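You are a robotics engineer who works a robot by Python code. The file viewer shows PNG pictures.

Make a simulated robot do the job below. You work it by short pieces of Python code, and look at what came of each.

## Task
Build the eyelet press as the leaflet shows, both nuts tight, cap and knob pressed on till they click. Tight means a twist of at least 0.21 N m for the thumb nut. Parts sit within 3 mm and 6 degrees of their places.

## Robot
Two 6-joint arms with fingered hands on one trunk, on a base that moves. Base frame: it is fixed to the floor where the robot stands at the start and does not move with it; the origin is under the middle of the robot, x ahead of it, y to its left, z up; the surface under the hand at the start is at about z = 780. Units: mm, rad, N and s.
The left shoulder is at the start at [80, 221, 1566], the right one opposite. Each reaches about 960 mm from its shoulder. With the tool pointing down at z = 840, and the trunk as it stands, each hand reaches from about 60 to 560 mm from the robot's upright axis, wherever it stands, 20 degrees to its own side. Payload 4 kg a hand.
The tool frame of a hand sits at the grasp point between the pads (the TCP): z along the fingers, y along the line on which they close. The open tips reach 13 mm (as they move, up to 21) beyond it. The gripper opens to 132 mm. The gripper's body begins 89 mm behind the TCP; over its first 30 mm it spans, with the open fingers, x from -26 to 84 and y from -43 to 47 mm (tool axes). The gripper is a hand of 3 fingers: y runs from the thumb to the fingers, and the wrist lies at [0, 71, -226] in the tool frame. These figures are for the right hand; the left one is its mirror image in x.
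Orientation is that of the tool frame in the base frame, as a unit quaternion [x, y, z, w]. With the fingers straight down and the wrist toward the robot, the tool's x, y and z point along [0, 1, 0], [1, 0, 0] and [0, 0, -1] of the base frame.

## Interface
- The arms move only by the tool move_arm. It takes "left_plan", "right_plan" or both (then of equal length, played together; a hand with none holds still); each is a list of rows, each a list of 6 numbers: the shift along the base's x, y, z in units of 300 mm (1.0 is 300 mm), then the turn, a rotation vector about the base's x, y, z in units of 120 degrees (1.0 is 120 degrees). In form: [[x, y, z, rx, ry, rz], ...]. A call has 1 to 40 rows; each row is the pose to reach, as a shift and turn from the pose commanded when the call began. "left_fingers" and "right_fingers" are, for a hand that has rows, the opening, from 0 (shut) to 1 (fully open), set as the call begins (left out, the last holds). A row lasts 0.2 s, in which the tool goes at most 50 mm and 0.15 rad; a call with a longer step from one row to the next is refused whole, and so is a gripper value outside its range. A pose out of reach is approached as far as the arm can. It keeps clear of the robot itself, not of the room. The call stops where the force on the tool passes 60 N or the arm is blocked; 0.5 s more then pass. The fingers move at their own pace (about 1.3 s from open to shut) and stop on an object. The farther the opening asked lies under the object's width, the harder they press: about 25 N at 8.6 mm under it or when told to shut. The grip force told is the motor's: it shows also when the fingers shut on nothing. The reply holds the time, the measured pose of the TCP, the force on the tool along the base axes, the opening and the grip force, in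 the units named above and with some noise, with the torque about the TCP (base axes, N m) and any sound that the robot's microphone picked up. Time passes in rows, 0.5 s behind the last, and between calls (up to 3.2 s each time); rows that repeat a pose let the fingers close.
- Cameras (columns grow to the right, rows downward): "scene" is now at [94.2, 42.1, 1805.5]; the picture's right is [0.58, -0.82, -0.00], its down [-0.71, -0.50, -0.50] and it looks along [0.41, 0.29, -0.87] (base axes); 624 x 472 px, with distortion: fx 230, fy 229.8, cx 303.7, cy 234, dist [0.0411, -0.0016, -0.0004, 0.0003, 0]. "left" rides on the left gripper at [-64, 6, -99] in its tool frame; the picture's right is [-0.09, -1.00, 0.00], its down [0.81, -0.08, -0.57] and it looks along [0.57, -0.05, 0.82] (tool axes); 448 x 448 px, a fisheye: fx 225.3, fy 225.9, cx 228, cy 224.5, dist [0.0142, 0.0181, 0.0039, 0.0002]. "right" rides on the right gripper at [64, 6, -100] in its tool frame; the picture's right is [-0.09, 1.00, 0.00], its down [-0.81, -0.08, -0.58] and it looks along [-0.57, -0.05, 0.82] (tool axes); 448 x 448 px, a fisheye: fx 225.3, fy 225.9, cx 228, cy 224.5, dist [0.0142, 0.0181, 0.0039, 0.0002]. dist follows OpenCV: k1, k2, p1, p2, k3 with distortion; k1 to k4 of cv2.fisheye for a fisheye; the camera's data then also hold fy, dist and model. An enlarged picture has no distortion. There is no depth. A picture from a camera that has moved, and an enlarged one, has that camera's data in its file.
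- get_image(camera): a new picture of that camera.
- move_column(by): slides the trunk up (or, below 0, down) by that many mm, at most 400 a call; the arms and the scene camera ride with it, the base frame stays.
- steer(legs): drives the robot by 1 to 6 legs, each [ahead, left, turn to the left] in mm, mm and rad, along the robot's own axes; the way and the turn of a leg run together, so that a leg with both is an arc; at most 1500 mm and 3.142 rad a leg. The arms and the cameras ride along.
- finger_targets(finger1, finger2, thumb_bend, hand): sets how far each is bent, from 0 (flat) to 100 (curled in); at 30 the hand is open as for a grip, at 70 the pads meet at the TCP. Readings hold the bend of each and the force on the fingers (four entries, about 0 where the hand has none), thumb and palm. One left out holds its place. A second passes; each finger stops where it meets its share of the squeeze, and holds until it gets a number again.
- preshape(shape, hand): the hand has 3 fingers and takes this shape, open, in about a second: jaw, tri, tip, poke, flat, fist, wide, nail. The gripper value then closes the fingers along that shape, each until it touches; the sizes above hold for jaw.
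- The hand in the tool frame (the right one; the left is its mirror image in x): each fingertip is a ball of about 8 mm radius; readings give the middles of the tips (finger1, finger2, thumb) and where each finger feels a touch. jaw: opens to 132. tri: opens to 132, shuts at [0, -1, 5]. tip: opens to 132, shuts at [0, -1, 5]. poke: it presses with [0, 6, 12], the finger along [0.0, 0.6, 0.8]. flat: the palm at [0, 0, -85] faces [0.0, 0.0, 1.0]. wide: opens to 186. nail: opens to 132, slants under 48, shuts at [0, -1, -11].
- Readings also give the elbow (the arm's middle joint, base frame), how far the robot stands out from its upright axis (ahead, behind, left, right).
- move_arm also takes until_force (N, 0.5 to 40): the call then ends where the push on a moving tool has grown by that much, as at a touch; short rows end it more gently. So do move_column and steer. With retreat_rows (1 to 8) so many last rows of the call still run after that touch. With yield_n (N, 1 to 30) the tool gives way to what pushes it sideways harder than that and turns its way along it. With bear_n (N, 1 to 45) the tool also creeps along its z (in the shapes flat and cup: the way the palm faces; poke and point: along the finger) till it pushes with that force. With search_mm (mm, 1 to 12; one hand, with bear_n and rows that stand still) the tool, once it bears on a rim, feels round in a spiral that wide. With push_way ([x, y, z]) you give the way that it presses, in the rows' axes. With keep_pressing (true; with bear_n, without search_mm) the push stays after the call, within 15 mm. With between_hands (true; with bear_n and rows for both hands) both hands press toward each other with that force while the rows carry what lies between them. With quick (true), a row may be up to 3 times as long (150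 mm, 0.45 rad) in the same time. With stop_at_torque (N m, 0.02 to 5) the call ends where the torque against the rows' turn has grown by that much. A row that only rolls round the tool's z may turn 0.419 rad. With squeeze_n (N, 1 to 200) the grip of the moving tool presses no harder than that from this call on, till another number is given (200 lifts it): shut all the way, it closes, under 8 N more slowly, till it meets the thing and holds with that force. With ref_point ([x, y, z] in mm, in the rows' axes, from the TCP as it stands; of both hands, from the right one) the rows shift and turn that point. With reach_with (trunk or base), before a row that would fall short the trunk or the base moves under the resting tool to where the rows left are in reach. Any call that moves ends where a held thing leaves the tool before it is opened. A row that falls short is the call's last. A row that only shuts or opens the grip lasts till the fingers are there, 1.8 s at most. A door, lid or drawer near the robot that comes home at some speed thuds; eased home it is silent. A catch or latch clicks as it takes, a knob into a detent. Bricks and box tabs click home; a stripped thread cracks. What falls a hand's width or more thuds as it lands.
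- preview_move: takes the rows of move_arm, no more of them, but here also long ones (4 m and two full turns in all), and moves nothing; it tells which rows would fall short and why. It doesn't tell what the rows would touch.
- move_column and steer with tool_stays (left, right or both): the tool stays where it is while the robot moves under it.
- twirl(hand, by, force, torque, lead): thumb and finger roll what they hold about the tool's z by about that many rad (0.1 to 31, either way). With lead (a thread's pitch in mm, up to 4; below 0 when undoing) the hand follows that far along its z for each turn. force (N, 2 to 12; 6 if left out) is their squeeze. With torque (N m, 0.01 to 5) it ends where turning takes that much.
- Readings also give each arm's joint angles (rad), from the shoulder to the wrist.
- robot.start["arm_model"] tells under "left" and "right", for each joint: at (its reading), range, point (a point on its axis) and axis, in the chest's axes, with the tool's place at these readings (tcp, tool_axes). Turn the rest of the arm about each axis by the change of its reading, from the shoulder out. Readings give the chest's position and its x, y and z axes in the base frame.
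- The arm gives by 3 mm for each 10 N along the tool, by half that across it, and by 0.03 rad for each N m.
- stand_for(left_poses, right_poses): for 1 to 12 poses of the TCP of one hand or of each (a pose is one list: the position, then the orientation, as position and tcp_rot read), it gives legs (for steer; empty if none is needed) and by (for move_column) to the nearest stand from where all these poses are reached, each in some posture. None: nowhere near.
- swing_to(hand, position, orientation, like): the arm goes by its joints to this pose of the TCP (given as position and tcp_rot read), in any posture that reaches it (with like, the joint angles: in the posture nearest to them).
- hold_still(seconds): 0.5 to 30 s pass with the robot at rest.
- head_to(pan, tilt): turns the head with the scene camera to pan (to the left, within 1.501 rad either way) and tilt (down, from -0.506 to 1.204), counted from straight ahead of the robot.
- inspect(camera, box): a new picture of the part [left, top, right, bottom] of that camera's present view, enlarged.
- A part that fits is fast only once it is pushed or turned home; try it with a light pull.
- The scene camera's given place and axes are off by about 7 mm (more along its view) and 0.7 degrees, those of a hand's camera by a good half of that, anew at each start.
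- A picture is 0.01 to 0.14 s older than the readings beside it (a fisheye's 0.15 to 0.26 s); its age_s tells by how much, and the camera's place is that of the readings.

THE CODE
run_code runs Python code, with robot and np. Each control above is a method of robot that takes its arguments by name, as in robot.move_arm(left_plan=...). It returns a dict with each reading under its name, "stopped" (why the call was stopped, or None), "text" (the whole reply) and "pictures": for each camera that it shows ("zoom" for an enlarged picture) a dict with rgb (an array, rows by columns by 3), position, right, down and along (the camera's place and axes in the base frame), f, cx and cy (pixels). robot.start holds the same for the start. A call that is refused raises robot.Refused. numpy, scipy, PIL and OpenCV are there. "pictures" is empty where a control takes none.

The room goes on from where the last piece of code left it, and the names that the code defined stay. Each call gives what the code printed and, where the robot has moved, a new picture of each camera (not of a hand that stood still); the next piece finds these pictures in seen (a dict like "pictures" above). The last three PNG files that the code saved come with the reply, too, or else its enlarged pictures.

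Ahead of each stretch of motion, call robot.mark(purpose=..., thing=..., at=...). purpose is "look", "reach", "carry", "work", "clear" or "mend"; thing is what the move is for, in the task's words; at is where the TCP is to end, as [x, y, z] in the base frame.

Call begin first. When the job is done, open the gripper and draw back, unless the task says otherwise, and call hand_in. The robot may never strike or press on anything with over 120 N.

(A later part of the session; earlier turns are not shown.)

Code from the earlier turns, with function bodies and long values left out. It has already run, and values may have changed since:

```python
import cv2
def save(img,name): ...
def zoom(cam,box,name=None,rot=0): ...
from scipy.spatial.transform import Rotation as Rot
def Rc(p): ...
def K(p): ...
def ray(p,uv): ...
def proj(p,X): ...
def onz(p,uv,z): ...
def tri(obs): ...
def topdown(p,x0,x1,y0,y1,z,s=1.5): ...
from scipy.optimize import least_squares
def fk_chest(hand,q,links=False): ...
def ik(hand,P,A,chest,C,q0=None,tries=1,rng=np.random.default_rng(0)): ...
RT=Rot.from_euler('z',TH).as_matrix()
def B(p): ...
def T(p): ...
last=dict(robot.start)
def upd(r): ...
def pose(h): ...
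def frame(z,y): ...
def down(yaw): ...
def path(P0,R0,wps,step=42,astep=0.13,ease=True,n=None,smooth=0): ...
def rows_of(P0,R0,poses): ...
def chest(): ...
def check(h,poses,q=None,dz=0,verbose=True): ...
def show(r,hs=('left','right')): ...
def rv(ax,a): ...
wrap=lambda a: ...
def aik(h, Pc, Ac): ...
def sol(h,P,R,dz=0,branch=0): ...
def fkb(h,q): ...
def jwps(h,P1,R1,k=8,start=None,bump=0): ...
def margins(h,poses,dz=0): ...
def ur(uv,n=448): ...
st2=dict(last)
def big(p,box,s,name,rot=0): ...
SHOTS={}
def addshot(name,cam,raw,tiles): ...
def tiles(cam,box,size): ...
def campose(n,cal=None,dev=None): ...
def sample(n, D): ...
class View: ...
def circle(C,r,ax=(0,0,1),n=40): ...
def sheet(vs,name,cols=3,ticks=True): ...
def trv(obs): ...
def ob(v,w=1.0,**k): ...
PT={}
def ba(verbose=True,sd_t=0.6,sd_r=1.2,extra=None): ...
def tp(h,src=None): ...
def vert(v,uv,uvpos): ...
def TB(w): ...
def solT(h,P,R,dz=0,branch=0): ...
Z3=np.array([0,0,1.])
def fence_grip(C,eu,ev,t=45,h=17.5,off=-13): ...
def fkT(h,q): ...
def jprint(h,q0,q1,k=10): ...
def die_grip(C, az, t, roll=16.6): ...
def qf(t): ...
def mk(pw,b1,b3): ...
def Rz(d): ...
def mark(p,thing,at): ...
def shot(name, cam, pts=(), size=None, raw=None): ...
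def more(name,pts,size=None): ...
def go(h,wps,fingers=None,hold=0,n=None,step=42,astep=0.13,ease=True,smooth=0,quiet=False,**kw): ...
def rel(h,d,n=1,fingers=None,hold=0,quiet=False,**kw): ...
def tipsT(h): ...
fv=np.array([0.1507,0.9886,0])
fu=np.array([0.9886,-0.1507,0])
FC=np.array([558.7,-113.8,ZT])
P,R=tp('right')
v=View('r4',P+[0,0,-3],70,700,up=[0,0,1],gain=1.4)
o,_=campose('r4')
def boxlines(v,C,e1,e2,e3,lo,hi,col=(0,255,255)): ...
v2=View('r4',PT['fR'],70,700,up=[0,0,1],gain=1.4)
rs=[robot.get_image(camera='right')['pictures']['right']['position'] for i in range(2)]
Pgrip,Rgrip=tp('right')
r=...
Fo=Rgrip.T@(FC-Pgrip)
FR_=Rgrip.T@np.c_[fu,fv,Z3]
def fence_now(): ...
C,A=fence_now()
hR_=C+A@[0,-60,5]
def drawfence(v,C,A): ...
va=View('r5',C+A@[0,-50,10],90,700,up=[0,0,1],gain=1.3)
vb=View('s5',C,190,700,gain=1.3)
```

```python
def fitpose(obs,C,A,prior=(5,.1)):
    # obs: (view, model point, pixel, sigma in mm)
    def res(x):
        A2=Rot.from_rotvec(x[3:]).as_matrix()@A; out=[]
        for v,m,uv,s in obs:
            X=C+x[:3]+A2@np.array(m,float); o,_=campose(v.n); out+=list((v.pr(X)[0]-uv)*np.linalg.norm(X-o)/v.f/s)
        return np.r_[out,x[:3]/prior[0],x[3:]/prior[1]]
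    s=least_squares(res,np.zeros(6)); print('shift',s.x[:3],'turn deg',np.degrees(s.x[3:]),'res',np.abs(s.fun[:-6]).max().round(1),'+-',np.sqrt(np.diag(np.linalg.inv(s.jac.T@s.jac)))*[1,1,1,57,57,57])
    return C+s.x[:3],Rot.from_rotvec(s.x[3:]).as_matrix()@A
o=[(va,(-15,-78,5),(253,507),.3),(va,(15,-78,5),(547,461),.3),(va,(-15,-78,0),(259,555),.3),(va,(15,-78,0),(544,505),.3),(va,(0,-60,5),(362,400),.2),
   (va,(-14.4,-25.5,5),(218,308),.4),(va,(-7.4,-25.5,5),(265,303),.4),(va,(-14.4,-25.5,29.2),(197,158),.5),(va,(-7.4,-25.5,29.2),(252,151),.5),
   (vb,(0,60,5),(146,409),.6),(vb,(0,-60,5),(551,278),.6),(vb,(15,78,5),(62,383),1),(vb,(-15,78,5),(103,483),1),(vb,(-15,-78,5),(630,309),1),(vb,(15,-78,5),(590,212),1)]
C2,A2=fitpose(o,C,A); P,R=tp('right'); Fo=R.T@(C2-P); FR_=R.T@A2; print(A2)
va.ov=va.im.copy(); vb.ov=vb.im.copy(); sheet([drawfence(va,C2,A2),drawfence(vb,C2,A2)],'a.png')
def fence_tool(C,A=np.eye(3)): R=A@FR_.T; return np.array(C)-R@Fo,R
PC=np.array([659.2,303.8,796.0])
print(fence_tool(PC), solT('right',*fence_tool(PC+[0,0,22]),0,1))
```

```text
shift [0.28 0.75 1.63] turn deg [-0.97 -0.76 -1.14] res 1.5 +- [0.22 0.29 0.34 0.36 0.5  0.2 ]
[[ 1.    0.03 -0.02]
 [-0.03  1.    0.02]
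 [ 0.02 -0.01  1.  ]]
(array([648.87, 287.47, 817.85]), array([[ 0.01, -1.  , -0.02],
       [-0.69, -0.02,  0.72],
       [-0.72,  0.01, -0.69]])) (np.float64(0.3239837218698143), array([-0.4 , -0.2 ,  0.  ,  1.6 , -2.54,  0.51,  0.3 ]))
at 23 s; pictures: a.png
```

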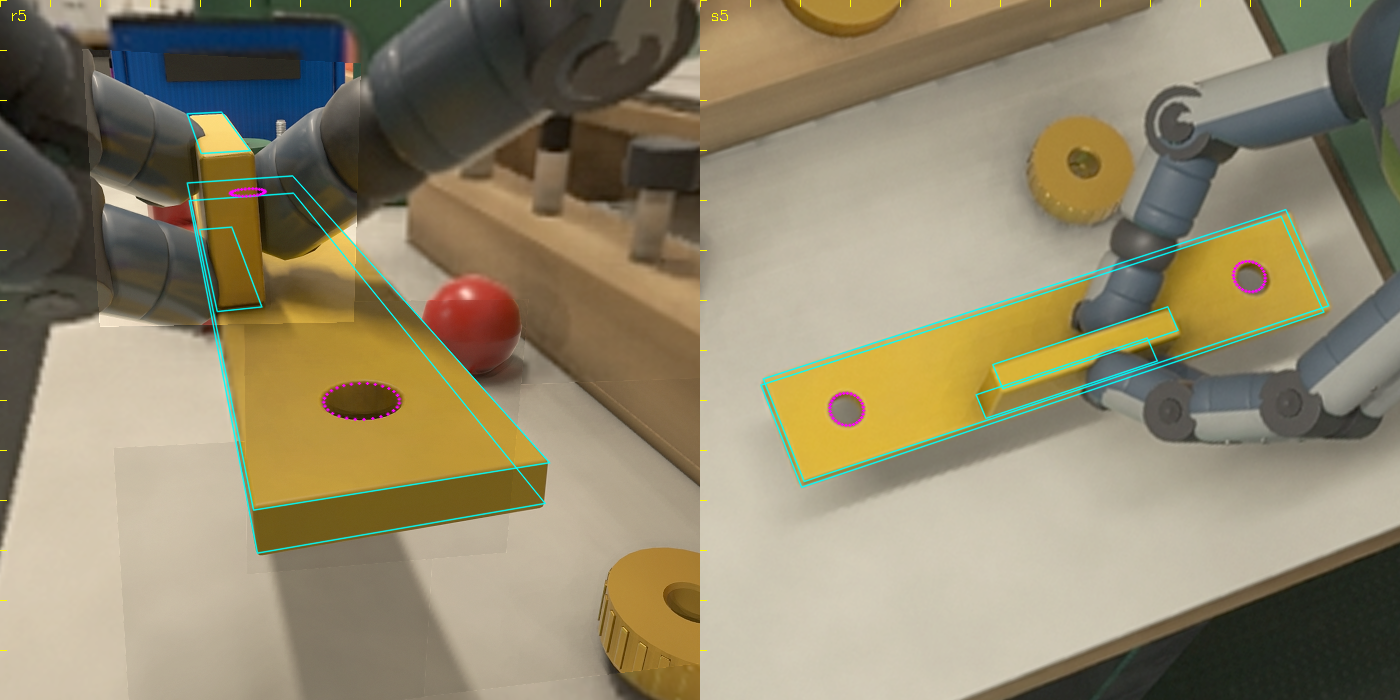

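```python
wp=[fence_tool([598,-10,856],Rz(12)),fence_tool([603,110,856],Rz(12)),fence_tool([622,190,842],Rz(7)),fence_tool([652,262,824],Rz(0))]
ps=path(*pose('right'),[TB(w) for w in wp],smooth=2); print(robot.preview_move(right_plan=rows_of(*pose('right'),ps))['text'])
mark('carry','fence',wp[-1][0])
r=go('right',wp,smooth=2,step=35)
C,A=fence_now(); print(C,A)
shot('r6','right',[C+A@[-10,0,20],C+A@[0,-60,5],PT['studR'],C+A@[15,-78,2],C+A@[-15,-78,2],[619,290,886]]); shot('s6','scene',[[650,290,830]])
va=View('r6',C+A@[0,-50,0],110,700,up=[0,0,1],gain=1.3); vb=View('s6',[650,290,830],230,700,gain=1.3)
for v in(va,vb): drawfence(v,C,A); v.circ(PT['studR'],3).circ(PT['studL'],3).circ(PT['seat'],21)
sheet([va,vb],'a.png')
```

```text
every row is in reach
right fingertips at the last pose, as now bent (base frame): [[516.0, 438.0, 834.0], [510.0, 454.0, 851.0], [531.0, 451.0, 843.0]]
t 26.4 stopped None
right T [641.98 247.47 846.5 ] y [-1.   -0.02  0.01] z [-0.02  0.72 -0.69] F [-0.31  0.32 -2.6 ] M [-0.07  0.05  0.  ] open 4.1 grip 24.2 q [-0.27 -0.27  0.    1.68 -2.41  0.59  0.12]
  | right joints allow a turn about the tool's z of: [0.349, -2.793]
  | chest position: [147.3, 294.9, 1466.2]
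[652.27 263.84 824.65] [[ 1. -0. -0.]
 [ 0.  1.  0.]
 [ 0. -0.  1.]]
at 26 s; pictures: scene, right, a.png
```

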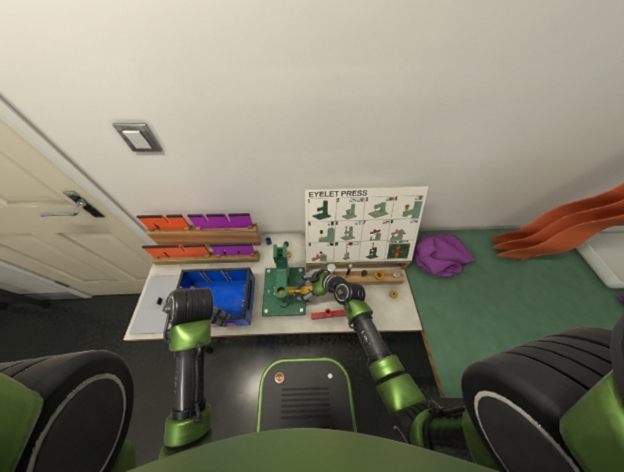

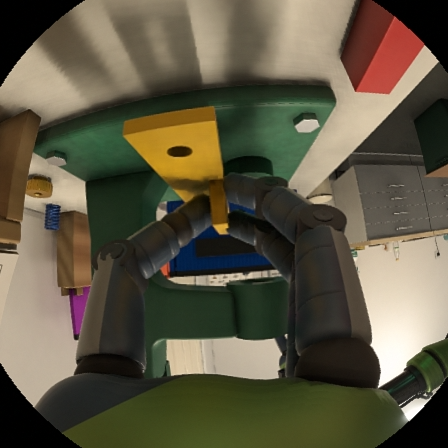

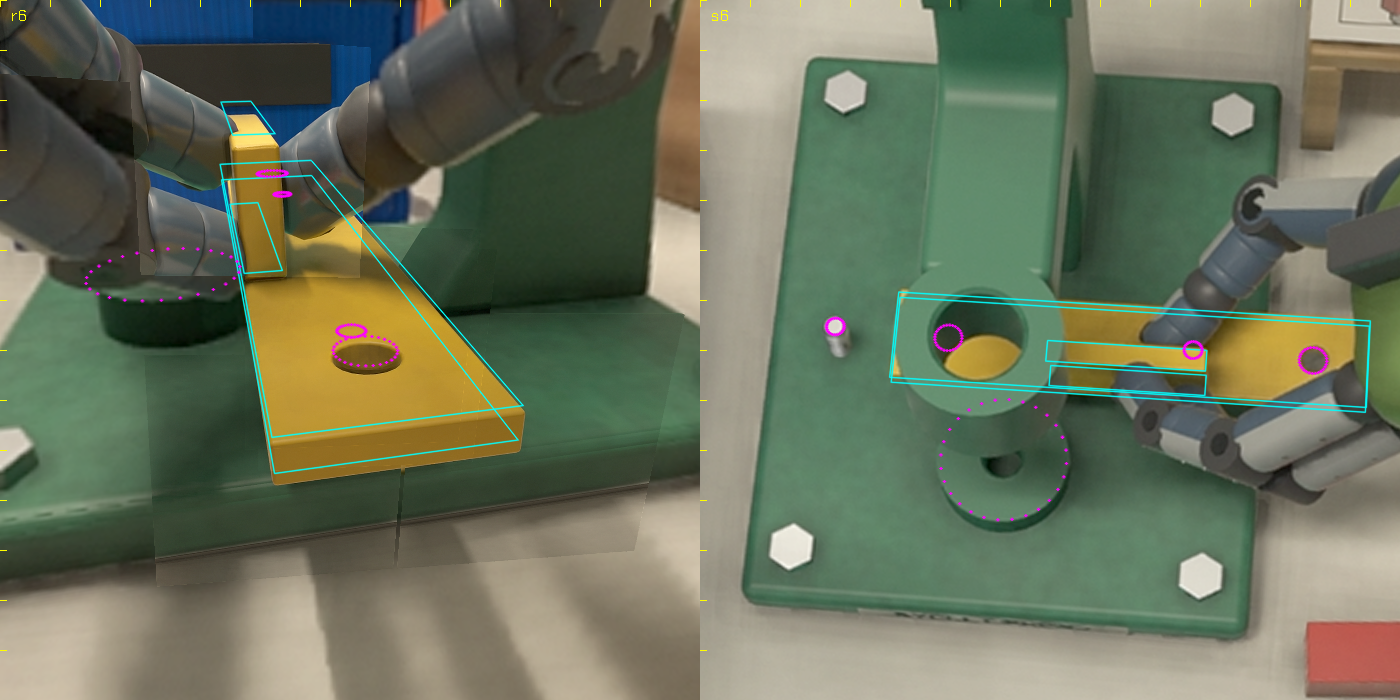

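```python
for n in('r3','r4','r5','r6'):
    s=SHOTS[n]; P,R=np.array(s['st']['right_position']),Rot.from_quat(s['st']['right_tcp_rot']).as_matrix()
    print(n,R.T@(s['raw']['position']-P),(Rc(s['raw'])@R)[[0,2]].ravel()*1000)
for n,s,h in(('r0',robot.start,'right'),('r2',st2,'right'),('l0',robot.start,'left'),('l2',st2,'left')):
    P,R=np.array(s[h+'_position']),Rot.from_quat(s[h+'_tcp_rot']).as_matrix(); raw=SHOTS[n]['raw']
    print(n,R.T@(raw['position']-P),(Rc(raw)@R)[[0,2]].ravel()*1000)
print(seen['right']['position'],SHOTS['r6']['raw']['position'],last['right_fingertips'])
g=robot.get_image(camera='right'); print(g.keys(),g['text'])
def rawdiff(a,b,box):
    A_=cv2.cvtColor(a[box[1]:box[3],box[0]:box[2]],cv2.COLOR_RGB2GRAY).astype(np.float32); B_=cv2.cvtColor(b[box[1]:box[3],box[0]:box[2]],cv2.COLOR_RGB2GRAY).astype(np.float32)
    return cv2.phaseCorrelate(A_,B_)
print(rawdiff(SHOTS['r5']['raw']['rgb'],SHOTS['r6']['raw']['rgb'],[160,135,200,170]))
```

```text
r3 [  64.37    6.24 -101.51] [ -92.03  995.75    1.23 -572.47  -53.94  818.21]
r4 [  65.22    6.76 -100.59] [ -92.45  995.73   -0.24 -572.6   -52.91  818.23]
r5 [  64.29    6.36 -100.02] [ -93.08  995.73   -0.64 -573.68  -53.13  817.44]
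r6 [  65.66    6.54 -100.01] [ -92.89  995.61    0.68 -570.88  -53.73  819.3 ]
r0 [ 62.73   5.35 -99.52] [ -94.11  995.57   -1.34 -574.08  -53.26  816.96]
r2 [  64.69    5.85 -100.77] [ -91.03  995.86   -0.56 -574.09  -52.02  817.18]
l0 [-62.69   6.54 -98.47] [ -95.71 -995.4    -1.37  571.17  -56.08  818.95]
l2 [ -63.9     5.33 -100.34] [ -90.84 -995.83    0.78  573.66  -51.7   817.57]
[558.7 335.3 868.7] [558.7 335.3 868.7] [[12.7, 7.9, 4.4], [-12.4, 9.6, 4.9], [-0.5, -9.8, 2.8]]
dict_keys(['stopped', 'text', 'taken', 'pictures']) taken
((-0.13887613179557334, 1.295904100276708), 0.8678735898600685)
at 26 s; pictures: none, as the robot has not moved
```

```python
o=[(va,(-15,-78,5),(269,446),.3),(va,(15,-78,5),(524,410),.3),(va,(-15,-78,0),(275,485),.3),(va,(15,-78,0),(520,451),.3),(va,(0,-60,5),(367,358),.2),
   (va,(-14.4,-25.5,5),(245,279),.4),(va,(-7.4,-25.5,5),(286,275),.4),(va,(-14.4,-25.5,29.2),(231,149),.5),(va,(-7.4,-25.5,29.2),(277,146),.5),
   (vb,(0,-60,5),(613,360),.6),(vb,(15,78,5),(200,289),1),(vb,(-15,78,5),(191,374),1)]
C2,A2=fitpose(o,C,A); P,R=tp('right'); Fo=R.T@(C2-P); FR_=R.T@A2; print(C2,A2)
print(SHOTS['l2']['raw']['position'],robot.get_image(camera='left')['pictures']['left']['position'],[SHOTS[n]['raw']['position'] for n in('s2','s3','s5','s6')])
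w=fence_tool(PC+[0,0,21.5]); mark('carry','fence',w[0])
r=go('right',[w],step=12)
C,A=fence_now(); print(C,A)
shot('r7','right',[C+A@[-10,0,20],C+A@[0,-60,5],C+A@[15,-78,2],C+A@[-15,-78,2],PT['bFR'],PT['bBR']]); shot('s7','scene',[[650,300,830]]); shot('l7','left',[PT['studL'],[690,310,800],PT['nut2'],PT['bFL']])
va=View('r7',C+A@[0,-50,0],110,600,up=[0,0,1],gain=1.3); vb=View('s7',[650,300,830],200,600,gain=1.3); vc=View('l7',PT['studL'],70,600,up=[0,0,1],gain=1.4); vd_=View('s7',PT['studL'],60,600,gain=1.2)
for v in(va,vb,vc,vd_): drawfence(v,C,A); v.circ(PT['studR'],3,col=(255,0,0)).circ(PT['studL'],3,col=(255,0,0))
sheet([va,vb,vc,vd_],'a.png',2)
```

```text
shift [ 0.87 -0.45 -1.42] turn deg [-0.31 -1.11 -0.64] res 1.7 +- [0.28 0.34 0.35 0.36 0.53 0.24]
[653.14 263.39 823.23] [[ 1.    0.01 -0.02]
 [-0.01  1.    0.01]
 [ 0.02 -0.01  1.  ]]
[ 262.4  677.9 1074.4] [ 262.9  678.3 1074.1] [array([ 245.3,  327. , 1709.1]), array([ 246. ,  326.2, 1709.1]), array([ 246.3,  326.4, 1709.1]), array([ 246.2,  327.7, 1709.1])]
t 28.0 stopped None
right T [648.04 286.8  840.  ] y [-1.   -0.02  0.03] z [-0.04  0.72 -0.69] F [-0.08 -0.82 -3.1 ] M [-0.05  0.03  0.01] open 4.1 grip 25.3 q [-0.39 -0.2   0.    1.61 -2.54  0.53  0.31]
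  | right joints allow a turn about the tool's z of: [0.175, 0.0]
  | chest position: [147.3, 294.9, 1466.2]
[658.72 302.77 816.54] [[ 1.    0.01  0.  ]
 [-0.01  1.    0.  ]
 [-0.   -0.    1.  ]]
at 28 s; pictures: scene, right, a.png
```

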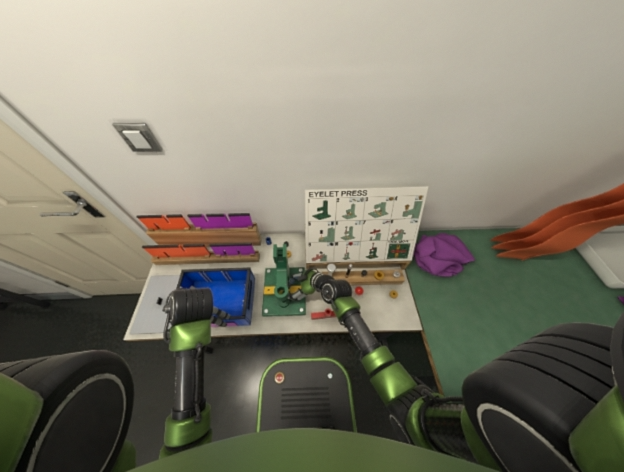

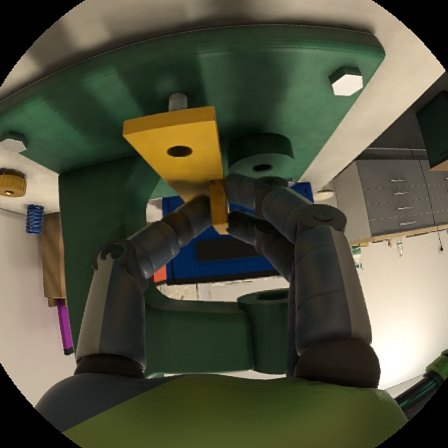

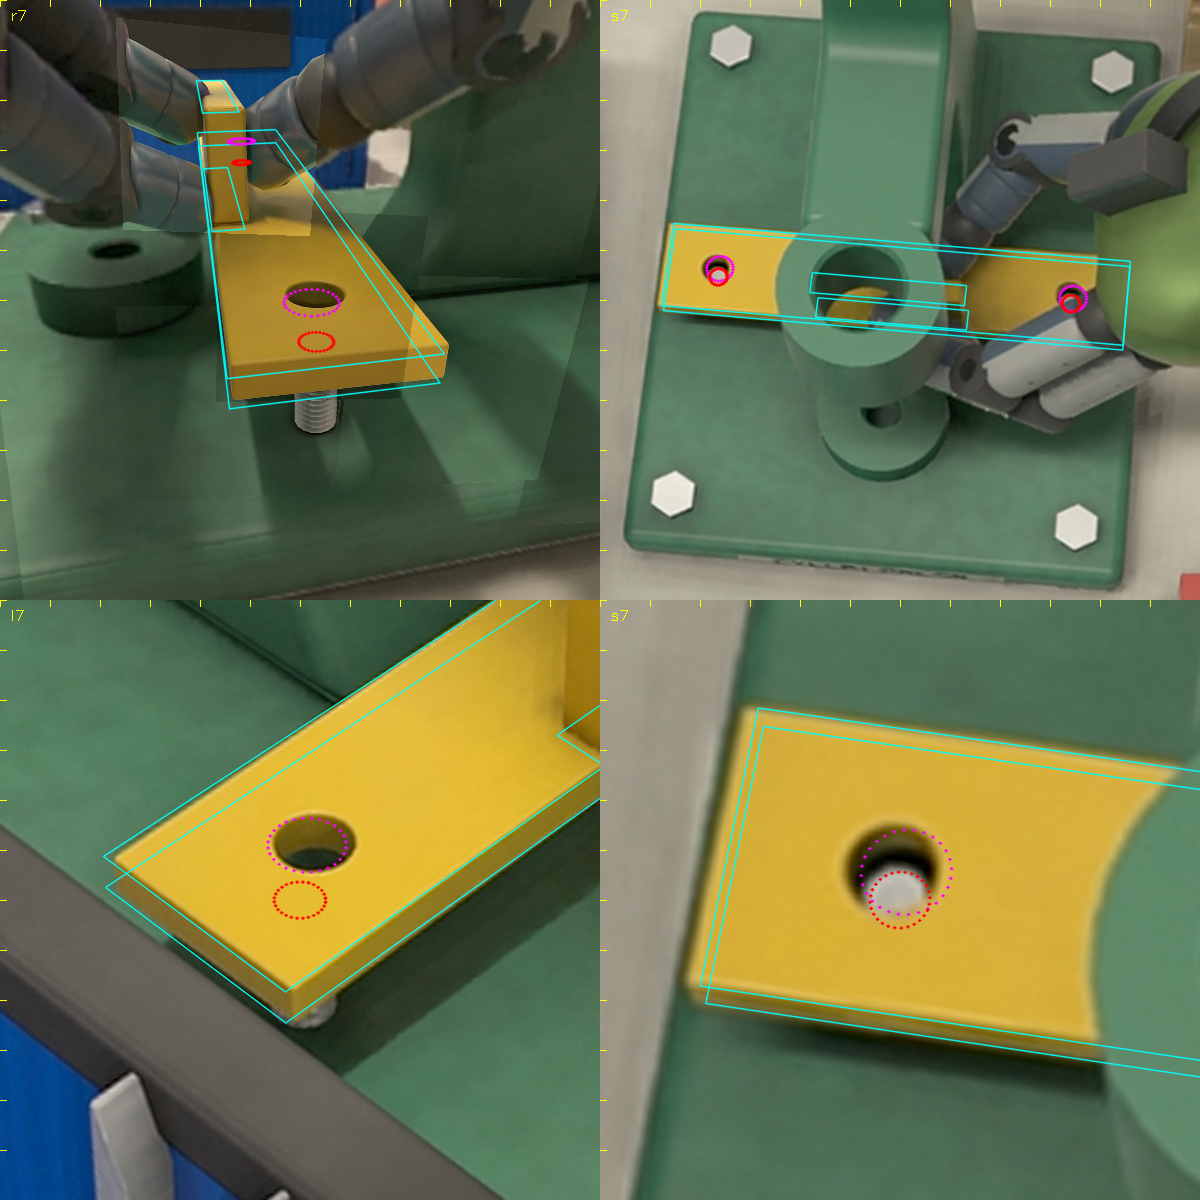

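```python
MC={}
for h,sg in(('right',1),('left',-1)):
    al=np.array([-0.5728*sg,-0.0532,0.818]); al/=np.linalg.norm(al); ri=np.array([-0.0925,0.9957*sg,0]); ri-=al*(ri@al); ri/=np.linalg.norm(ri)
    MC[h]=(np.array([64.*sg,5.95,-100.]),np.array([ri,np.cross(al,ri),al]))
def pose_cam(h,raw):
    U,_,V=np.linalg.svd(Rc(raw)); R=(U@V).T@MC[h][1]; return np.array(raw['position'])-R@MC[h][0],R
def tps(n): P,R=pose_cam(SHOTS[n]['cam'],SHOTS[n]['raw']); return T(P),RT.T@R
print(tps('r7')[0],tp('right')[0])
mark('carry','fence',tp('right')[0]-[0,0,21])
r=rel('right',[0,0,-22],14,until_force=5); print(r['right_finger forces'],r['right_touch'],fence_now()[0])
```

```text
[648.19 286.47 839.59] [648.04 286.8  840.  ]
t 31.5 stopped stopped in row 14 (right hand): the force on the tool changed by as much as was asked; the commanded pose now lies on the row's line, as far along as the tool got
right T [649.83 285.85 821.7 ] y [-1.   -0.03  0.03] z [-0.04  0.72 -0.69] F [ 1.86 -0.45 -2.3 ] M [-0.06  0.09  0.  ] open 4.6 grip 24.8 q [-0.39 -0.19  0.    1.54 -2.48  0.49  0.24]
  | right joints allow a turn about the tool's z of: [0.175, 0.0]
  | chest position: [147.6, 294.7, 1466.1]
  | stopped in row 14 (right hand): the force on the tool changed by as much as was asked; the commanded pose now lies on the row's line, as far along as the tool got
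[19.8, 11.0, 0.0, 0.1, 24.8, 0.0] [[11.2, 5.6, 5.9], [-11.3, 2.9, 5.0], [0.9, -5.5, 3.0]] [660.4  301.81 798.18]
at 31 s; pictures: scene, right
```

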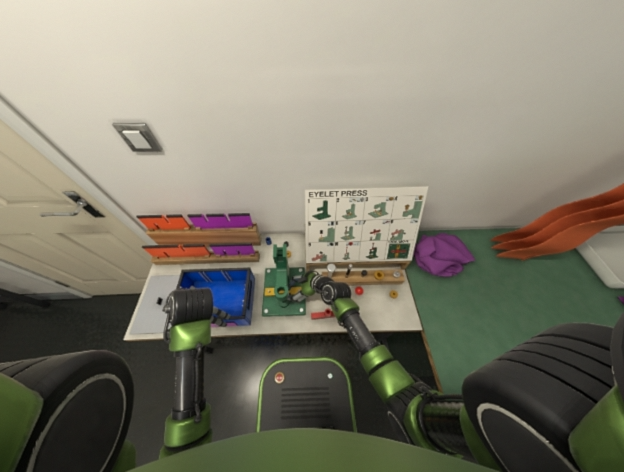

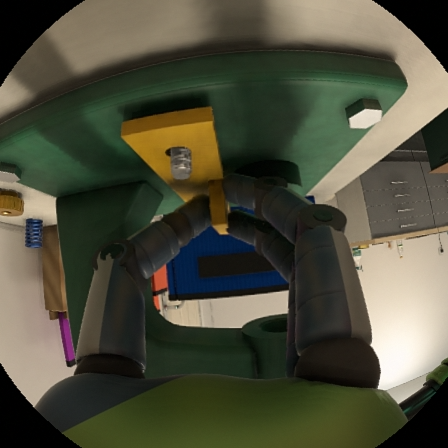

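```python
shot('l8','left',[PT['studL']]); vc=View('l8',PT['studL'],70,500,up=[0,0,1],gain=1.4)
print(tps('r4')[0],[tps('r4')[0]+tps('r4')[1]@np.array(t) for t in SHOTS['r4']['st']['right_fingertips']])
DIE=np.array([709.35,-152.4,817.6])
vs=[vc]+[View('r3',DIE+[0,0,8],50,500,up=[0,0,1],gain=1.2),View('s3',DIE+[0,0,8],50,500)]
for v in vs[1:]: v.circ(DIE,12.8).circ(DIE+[0,0,12],12.8).circ(DIE+[0,0,13.5],11.3)
sheet(vs,'a.png')
def die_grip(C,az,t=45,roll=17,h=9.8):
    a=np.radians(az); t=np.radians(t); f=np.array([np.cos(a),np.sin(a),0]); p=np.array([-np.sin(a),np.cos(a),0])
    R=frame(f*np.sin(t)-Z3*np.cos(t),p)@rv([0,0,1],np.radians(roll))
    return np.array(C)+[0,0,h]-R@np.array([6,-0.7,4.6]),R
Pd,Rd=die_grip(DIE,0); print(Pd,Rd, Rd@[12,39.3,0])
P,R=tp('right'); Pa=P-R[:,2]*55+[-8,0,0]; qa=solT('right',Pa,R,0,1)[1]; Pb=Pd+[-28,0,48]; qb=solT('right',Pb,Rd)[1]; print(qa,qb)
jprint('right',qa,qb,8)
for az in(25,35,45): print(az,solT('right',*die_grip([618.5,303.8,808],az)))
```

```text
[ 545.01 -128.96  801.42] [array([ 525.05, -130.83,  789.38]), array([ 527.03, -114.7 ,  806.37]), array([ 566.22, -129.26,  798.62])]
[ 710.3  -153.48  834.85] [[-0.68  0.21  0.71]
 [ 0.29  0.96  0.  ]
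 [-0.68  0.21 -0.71]] [ 0.01 41.09  0.01]
[-0.26 -0.25  0.    1.71 -2.45  0.65  0.18] [ 0.4  -0.37  0.    1.91 -0.55 -0.89 -1.19]
0.0 [644.07 244.9  859.42] z [-0.04  0.72 -0.69] y [-1.   -0.03  0.03] cam [641.82 128.36 882.75] wr [ 582.7    80.33 1018.38]
0.1 [699.04 224.5  901.61] z [ 0.2   0.79 -0.58] y [-0.98  0.15 -0.14] cam [674.33 108.37 907.57] wr [ 583.32   57.06 1022.82]
0.2 [748.67 178.55 940.76] z [ 0.46  0.76 -0.46] y [-0.89  0.38 -0.26] cam [698.85  71.01 931.52] wr [ 581.96   34.23 1027.35]
0.4 [784.52 111.19 969.41] z [ 0.68  0.63 -0.37] y [-0.73  0.61 -0.3 ] cam [709.79  21.07 948.75] wr [ 578.7    11.99 1032.  ]
0.5 [800.26  31.91 981.64] z [ 0.84  0.44 -0.33] y [-0.53  0.8  -0.28] cam [704.17 -33.01 955.5 ] wr [ 573.63   -9.52 1036.77]
0.6 [793.57 -46.13 974.89] z [ 0.91  0.22 -0.36] y [-0.31  0.93 -0.2 ] cam [682.55 -81.44 951.22] wr [ 566.85  -30.18 1041.67]
0.8 [ 766.94 -109.23  951.16] z [ 0.89  0.05 -0.45] y [-0.1   0.99 -0.09] cam [ 648.9  -115.9   938.72] wr [ 558.45  -49.87 1046.68]
0.9 [ 726.98 -146.65  917.01] z [ 0.81 -0.03 -0.58] y [0.08 1.   0.05] cam [ 609.21 -131.74  923.28] wr [ 548.54  -68.48 1051.79]
1.0 [ 682.3  -153.43  882.3 ] z [ 0.71  0.   -0.71] y [0.21 0.96 0.21] cam [ 569.56 -129.03  911.06] wr [ 537.23  -85.89 1056.97]
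25 (np.float64(0.47903814277875734), array([-1.1 , -0.11,  0.  ,  1.52, -0.83, -1.53, -0.24]))
35 (np.float64(0.643698337164391), array([-1.06, -0.17,  0.  ,  1.58, -0.84, -1.36, -0.39]))
45 (np.float64(0.825259243018261), array([-0.99, -0.22,  0.  ,  1.63, -0.84, -1.18, -0.55]))
at 31 s; pictures: a.png
```

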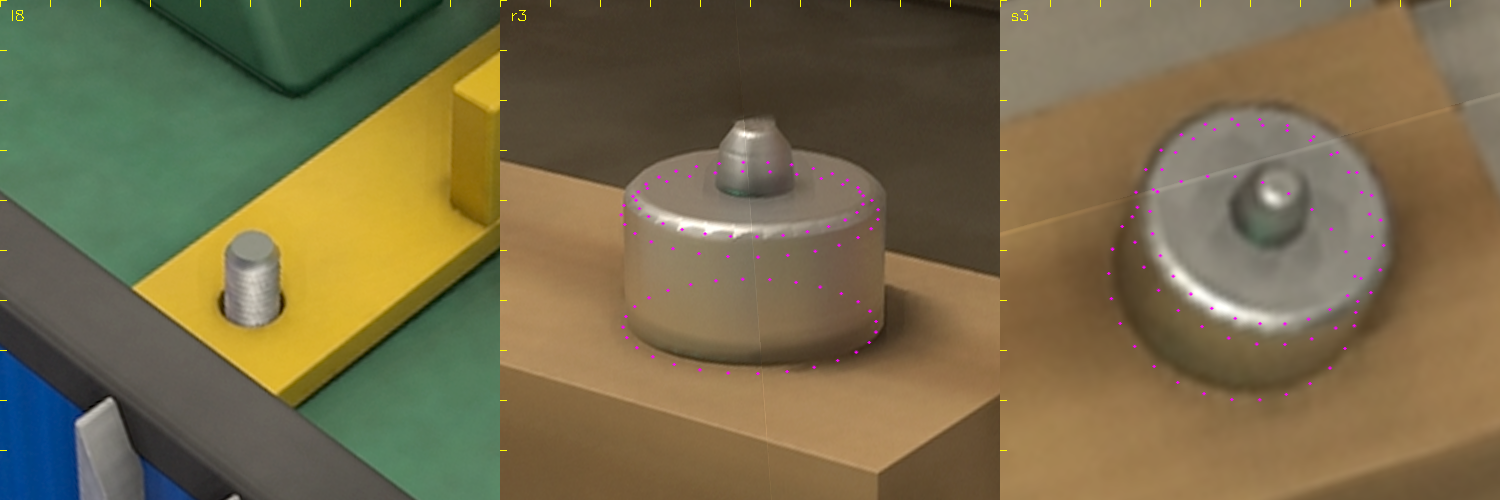

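```python
DIE=np.array([709.7,-152.6,818.8]); Pd,Rd=die_grip(DIE,0); Pb=Pd+[-25,0,42]; qb=solT('right',Pb,Rd)[1]
def jpath(h,wa,wb,ba_=0,bb=0,bump=None,pw=None,k=16):
    qa=solT(h,*wa,0,ba_)[1]; qb=solT(h,*wb,0,bb)[1]; ea=wa[0]-fkT(h,qa)[0]; eb=wb[0]-fkT(h,qb)[0]; out=[]
    for t in np.linspace(0,1,k+1)[1:-1]:
        s=np.full(7,t) if pw is None else t**np.array(pw,float)
        q=qa+(qb-qa)*s+(0 if bump is None else np.array(bump)*np.sin(np.pi*t)); P,R=fkT(h,q); out.append((P+ea*(1-t)+eb*t,R))
    return out+[wb]
P,R=tp('right'); Pa=P-R[:,2]*50+[-22,0,4]
W=jpath('right',(Pa,R),(Pb,Rd),1,0,bump=[0,-0.17,0,0.3,0,0,0],pw=[1.2,1,1,1,1,1,1])
for w in W[::2]: print(w[0],'z',w[1][:,2],'cam',w[0]+w[1]@[64,6,-100])
wp=[(P-R[:,2]*20+[1,0,1],R),(Pa,R)]+W
ps=path(*pose('right'),[TB(w) for w in wp],smooth=1); print(len(ps),robot.preview_move(right_plan=rows_of(*pose('right'),ps))['text'])
```

```text
[647.1  247.86 895.31] z [ 0.08  0.77 -0.63] cam [636.1  130.24 908.61]
[682.83 221.01 966.98] z [ 0.33  0.81 -0.49] cam [650.65 106.73 960.89]
[ 713.71  169.19 1028.47] z [ 0.58  0.74 -0.34] cam [ 658.36   66.54 1005.4 ]
[ 735.88   99.33 1065.78] z [ 0.77  0.58 -0.25] cam [ 657.77   16.77 1030.9 ]
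[ 746.92   21.26 1069.71] z [ 0.9   0.37 -0.23] cam [ 649.05  -34.33 1031.46]
[ 745.01  -53.39 1039.  ] z [ 0.94  0.16 -0.3 ] cam [ 633.03  -78.87 1008.29]
[ 729.39 -112.75  981.26] z [ 0.89  0.01 -0.45] cam [ 611.14 -110.75  969.19]
[ 702.05 -147.29  911.58] z [ 0.78 -0.03 -0.63] cam [ 585.82 -126.93  926.03]
22 right hand would fall short: row 10, 11, 12, 18, 19, 20, 21, 22 (row 10: the arm can't take that pose from this posture; short by 7.0 mm and 0.035 rad; another posture of the arm reaches the last pose; with reach_with the robot looks for a place from which the rows are in reach)
right fingertips at the last pose, as now bent (base frame): [[689.0, 93.0, 868.0], [707.0, 93.0, 884.0], [699.0, 75.0, 873.0]]
at 31 s; pictures: scene
```

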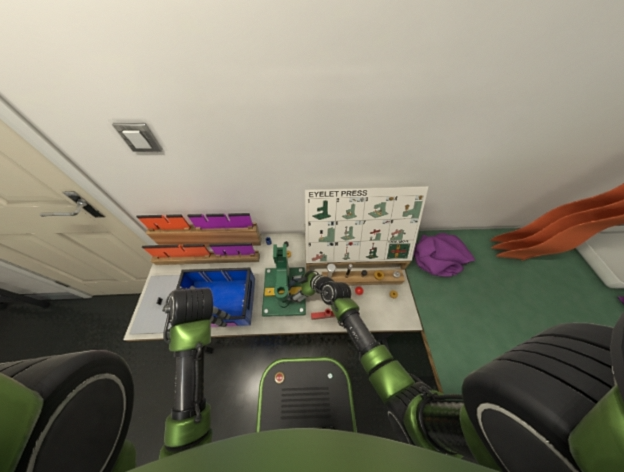

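```python
def jpath(h,wa,wb,ba_=0,bb=0,bump=None,pw=None,k=24):
    qa=solT(h,*wa,0,ba_)[1]; qb=solT(h,*wb,0,bb)[1]; ea=wa[0]-fkT(h,qa)[0]; eb=wb[0]-fkT(h,qb)[0]; out=[]
    for t in np.linspace(0,1,k+1)[1:-1]:
        s=np.full(7,t) if pw is None else t**np.array(pw,float)
        q=qa+(qb-qa)*s+(0 if bump is None else np.array(bump)*np.sin(np.pi*t)); P,R=fkT(h,q); out.append((P+ea*(1-t)+eb*t,R))
    return out+[wb]
def pv(h,wp,**k):
    ps=path(*pose(h),[TB(w) for w in wp],**k); t=robot.preview_move(**{h+'_plan':rows_of(*pose(h),ps)})['text'].split('\n')[0]; print(len(ps),t[:170]); return t.startswith('every')
for bump,pw in[([0,-0.17,0,0.3,0,0,0],[1.2,1,1,1,1,1,1]),([0,-0.15,0,0.22,0,0,0],[1.2,1,1,1,0.8,1,0.8]),([0,-0.15,0,0.22,0,0,0],[1.2,1,1,1,1.3,1,1.3]),([0,-0.15,0,0.22,0,0,0],[1.2,1,1,1,1,1,1])]:
    W=jpath('right',(Pa,R),(Pb,Rd),1,0,bump=bump,pw=pw); wp=[(P-R[:,2]*20+[1,0,1],R),(Pa,R)]+W
    print(np.array([w[0] for w in W[1::3]]).round().T); pv('right',wp); pv('right',wp,step=33,astep=.1)
```

```text
[[ 653.  688.  718.  739.  748.  743.  726.  697.]
 [ 245.  214.  159.   87.    8.  -65. -120. -150.]
 [ 907.  978. 1037. 1069. 1067. 1031.  970.  900.]]
22 right hand would fall short: row 10, 18, 19, 20, 21, 22 (row 10: the arm can't take that pose from this posture; short by 9.0 mm and 0.035 rad; another posture of the arm
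28 right hand would fall short: row 13, 23, 24, 25, 26, 27, 28 (row 13: the arm can't take that pose from this posture; short by 14.0 mm and 0.052 rad; another posture of th
[[ 651.  688.  720.  741.  749.  743.  724.  696.]
 [ 253.  220.  161.   88.   11.  -59. -114. -147.]
 [ 909.  970. 1014. 1034. 1027.  996.  948.  895.]]
22 right hand would fall short: row 11, 19, 20, 21, 22 (row 11: the arm can't take that pose from this posture; short by 22.0 mm and 0.087 rad; another posture of the arm re
27 right hand would fall short: row 13, 23, 24, 25, 26, 27 (row 13: the arm can't take that pose from this posture; short by 12.0 mm and 0.052 rad; another posture of the ar
[[ 653.  689.  719.  742.  752.  746.  725.  696.]
 [ 238.  207.  155.   85.    5.  -72. -129. -154.]
 [ 892.  947.  998. 1031. 1036. 1011.  959.  897.]]
22 right hand would fall short: row 10, 18, 19, 20, 21, 22 (row 10: the arm can't take that pose from this posture; short by 11.0 mm and 0.052 rad; another posture of the ar
28 right hand would fall short: row 13, 14, 15, 16, 17, 24, 25, 26, 27, 28 (row 13: the arm can't take that pose from this posture; short by 26.0 mm and 0.087 rad; another p
[[ 652.  688.  720.  742.  750.  744.  725.  696.]
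 [ 245.  214.  159.   87.    8.  -65. -120. -150.]
 [ 900.  958. 1006. 1032. 1031. 1002.  952.  896.]]
22 right hand would fall short: row 19, 20, 21, 22 (row 19: the arm would meet the robot's body; short by 31.0 mm and 0.122 rad; another posture of the arm reaches the last 
27 right hand would fall short: row 13, 23, 24, 25, 26, 27 (row 13: the arm can't take that pose from this posture; short by 25.0 mm and 0.087 rad; another posture of the ar
at 31 s; pictures: scene
```

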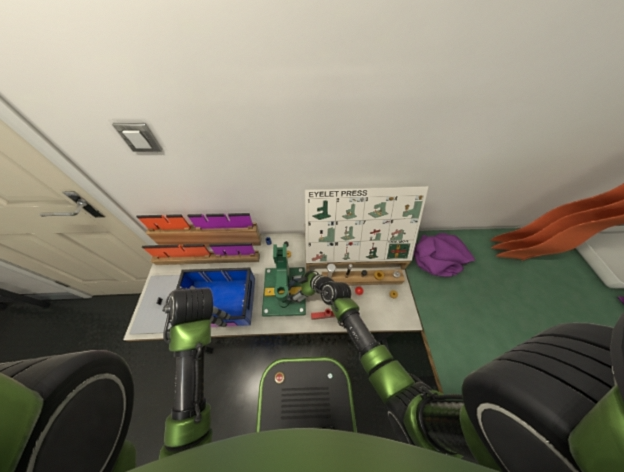

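```python
Pd,Rd=die_grip(DIE,-18); Pb=Pd-Rd[:,2]*25+[0,0,22]; print(Pb,solT('right',Pb,Rd),solT('right',Pd,Rd))
W=jpath('right',(Pa,R),(Pb,Rd),1,0,bump=[0,-0.15,0,0.22,0,0,0],pw=[1.1,1,1,1,1,1,1]); wp=[(P-R[:,2]*20+[1,0,1],R),(Pa,R)]+W
print(np.array([w[0] for w in W[1::3]]).round().T)
ok=[n for n in(21,22,23,24,25) if pv('right',wp,n=n)]; print(ok)
if ok:
    ps=path(*pose('right'),[TB(w) for w in wp],n=ok[0]); SEAT=np.array([618.4,303.8,808.])
    ext=[(Pd,Rd),(Pd+[0,0,40],Rd),die_grip([650,-60,880],-18),die_grip([630,60,880],-10),die_grip([600,170,870],10),die_grip([575,265,835],33),die_grip(SEAT+[0,0,20],35),die_grip(SEAT,35)]
    print([solT('right',*w)[1].round(2).tolist() for w in ext])
    print(robot.preview_move(right_plan=rows_of(*pose('right'),ps+[TB(w) for w in ext]))['text'])
```

```text
[ 693.46 -148.46  875.73] (np.float64(0.7257323060480658), array([ 0.18, -0.3 ,  0.  ,  1.84, -0.78, -1.23, -0.71])) (np.float64(0.861489986792717), array([ 0.19, -0.23,  0.  ,  1.67, -0.81, -1.15, -0.63]))
[[ 659.  701.  735.  757.  766.  759.  739.  706.]
 [ 245.  215.  159.   87.    8.  -65. -119. -146.]
 [ 902.  965. 1017. 1046. 1045. 1013.  959.  896.]]
21 right hand would fall short: row 9 (row 9: the arm can't take that pose from this posture; short by 36.0 mm and 0.14 rad; another posture of the arm reaches the last pose
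22 every row is in reach
23 every row is in reach
24 right hand would fall short: row 9, 10 (row 9: the arm can't take that pose from this posture; short by 5.0 mm and 0.017 rad; another posture of the arm reaches the last 
25 right hand would fall short: row 10, 11, 12, 13, 14, 15, 16, 17, 18, 19, 20, 21, 22, 23, 24, 25 (row 10: the arm can't take that pose from this posture; short by 19.0 mm 
[22, 23]
[[0.19, -0.23, 0.0, 1.67, -0.81, -1.15, -0.63], [0.19, -0.25, 0.0, 1.8, -0.78, -1.23, -0.72], [-0.17, -0.42, 0.0, 1.99, -0.83, -1.5, -0.48], [-0.65, -0.39, 0.0, 1.97, -0.82, -1.75, -0.26], [-0.98, -0.37, 0.0, 1.93, -0.82, -1.73, -0.25], [-1.14, -0.32, 0.0, 1.78, -0.83, -1.49, -0.35], [-1.06, -0.18, 0.0, 1.65, -0.84, -1.4, -0.43], [-1.06, -0.17, 0.0, 1.58, -0.84, -1.36, -0.39]]
every row is in reach
right fingertips at the last pose, as now bent (base frame): [[470.0, 496.0, 815.0], [485.0, 507.0, 831.0], [489.0, 487.0, 820.0]]
at 31 s; pictures: scene
```

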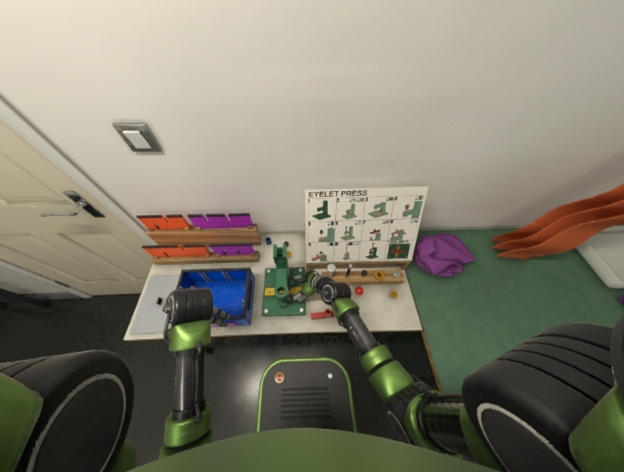

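```python
vl1=View('s1',[830,0,1050],500,600); vl2=View('s2',[830,0,1050],500,600)
mark('clear','fence',Pa)
r=go('right',[(P-R[:,2]*5+[1.5,0,0],R),(P-R[:,2]*22+[0,0,1],R),(Pa,R)],fingers=0.11,step=14)
shot('l9','left',[PT['studL']]); shot('r9','right',[PT['studR'],[650,290,810],PT['seat'],PT['bFR'],PT['bBR']])
v1=View('l9',PT['studL'],70,600,up=[0,0,1],gain=1.4); v2=View('r9',[645,265,805],120,600,up=[0,0,1],gain=1.4)
for v in(v1,v2): drawfence(v,PC,np.eye(3))
sheet([v1,v2,vl1,vl2],'a.png',2)
```

```text
t 33.3 stopped None
right T [628.45 251.2  859.2 ] y [-1.   -0.03  0.03] z [-0.05  0.72 -0.69] F [ 0.   0.  -0.6] M [-0.04 -0.03  0.01] open 15.3 grip 0.0 q [-0.29 -0.29  0.    1.75 -2.46  0.63  0.2 ]
  | right joints allow a turn about the tool's z of: [0.349, -2.618]
  | chest position: [146.9, 294.5, 1466.2]
at 33 s; pictures: scene, right, a.png
```

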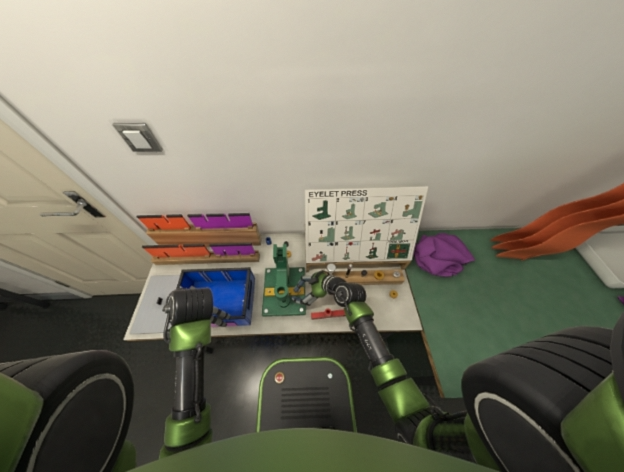

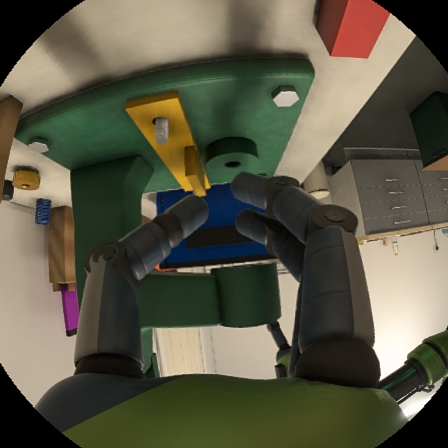

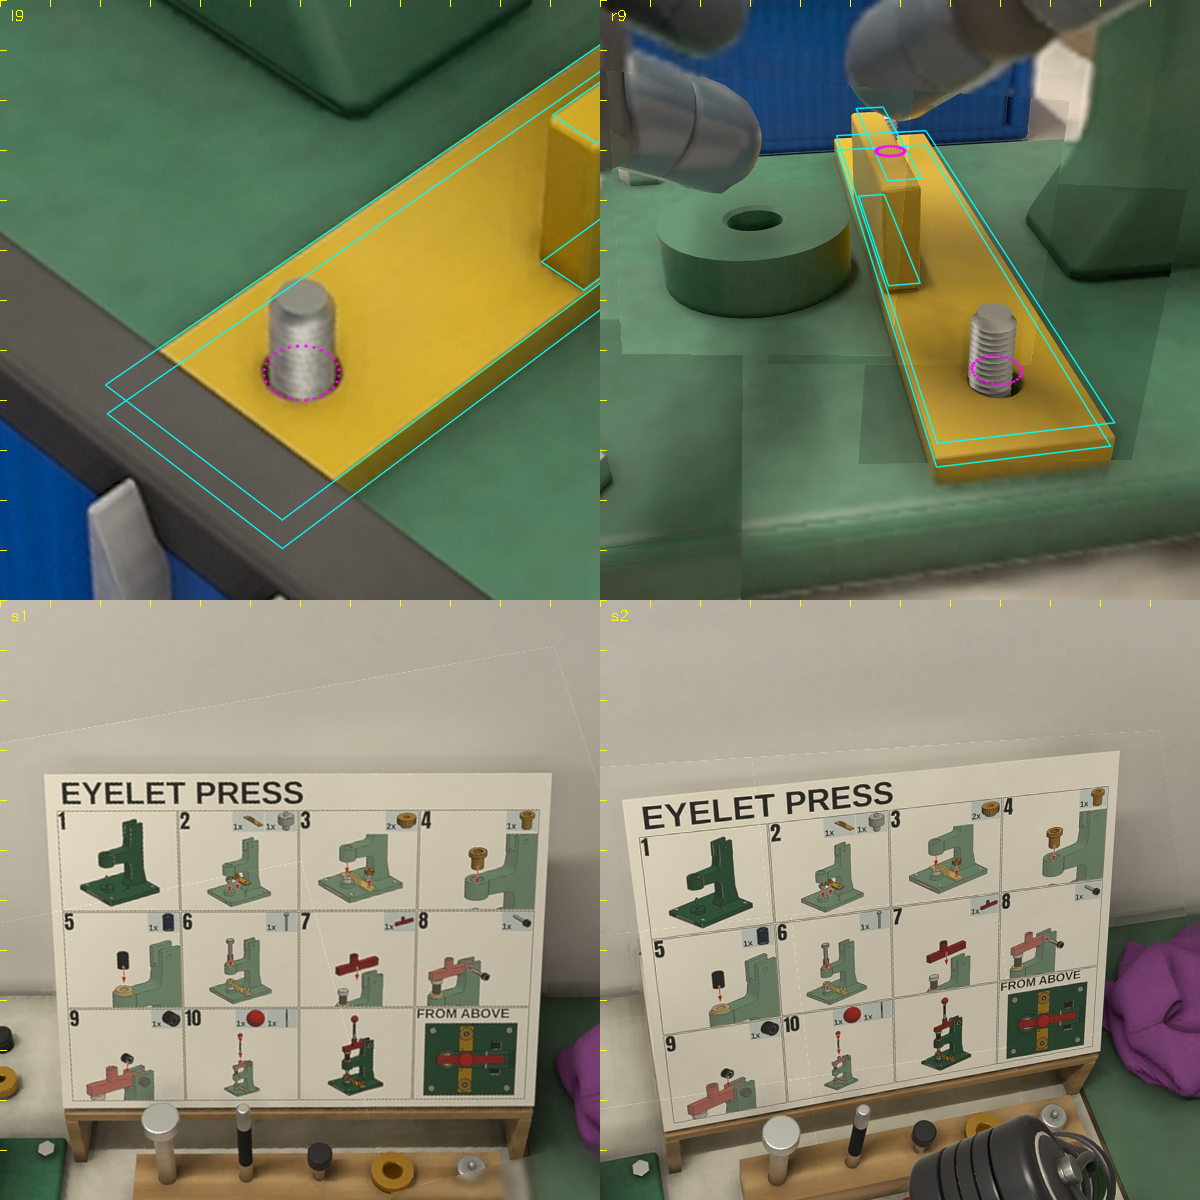

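```python
print(trv([(vl1,(45,173)),(vl2,(23,199))]),trv([(vl1,(551,172)),(vl2,(519,150))]),trv([(vl1,(64,507)),(vl2,(65,531))]))
def pview(n,names,span=40,px=300,up=(0,0,1),gain=1.4): 
    return [View(n,PT[k],span,px,up=(up if SHOTS[n]['cam']!='scene' else None),gain=gain).cross(PT[k]) for k in names]
more('r9',[PT['nut2'],PT['spring'],[619,290,915]])
A7=pview('r7',['bFR','bBR','seat']); A9=pview('r9',['bFR','bBR','seat','studR','nut2']); A7l=pview('l7',['nut2'])+pview('l9',['studL']); As=pview('s7',['bFR','bBR','bFL','bBL'][:3]+['boss'])+pview('s6',['studL','boss'])
sheet(A7+A9+A7l+As,'a.png',4)
```

```text
(array([ 902.7 ,  210.82, 1126.24]), [0.17, 0.17]) (array([ 901.9 , -209.16, 1127.1 ]), [0.05, 0.05]) (array([751.82, 210.47, 865.25]), [0.21, 0.21])
at 33 s; pictures: a.png
```

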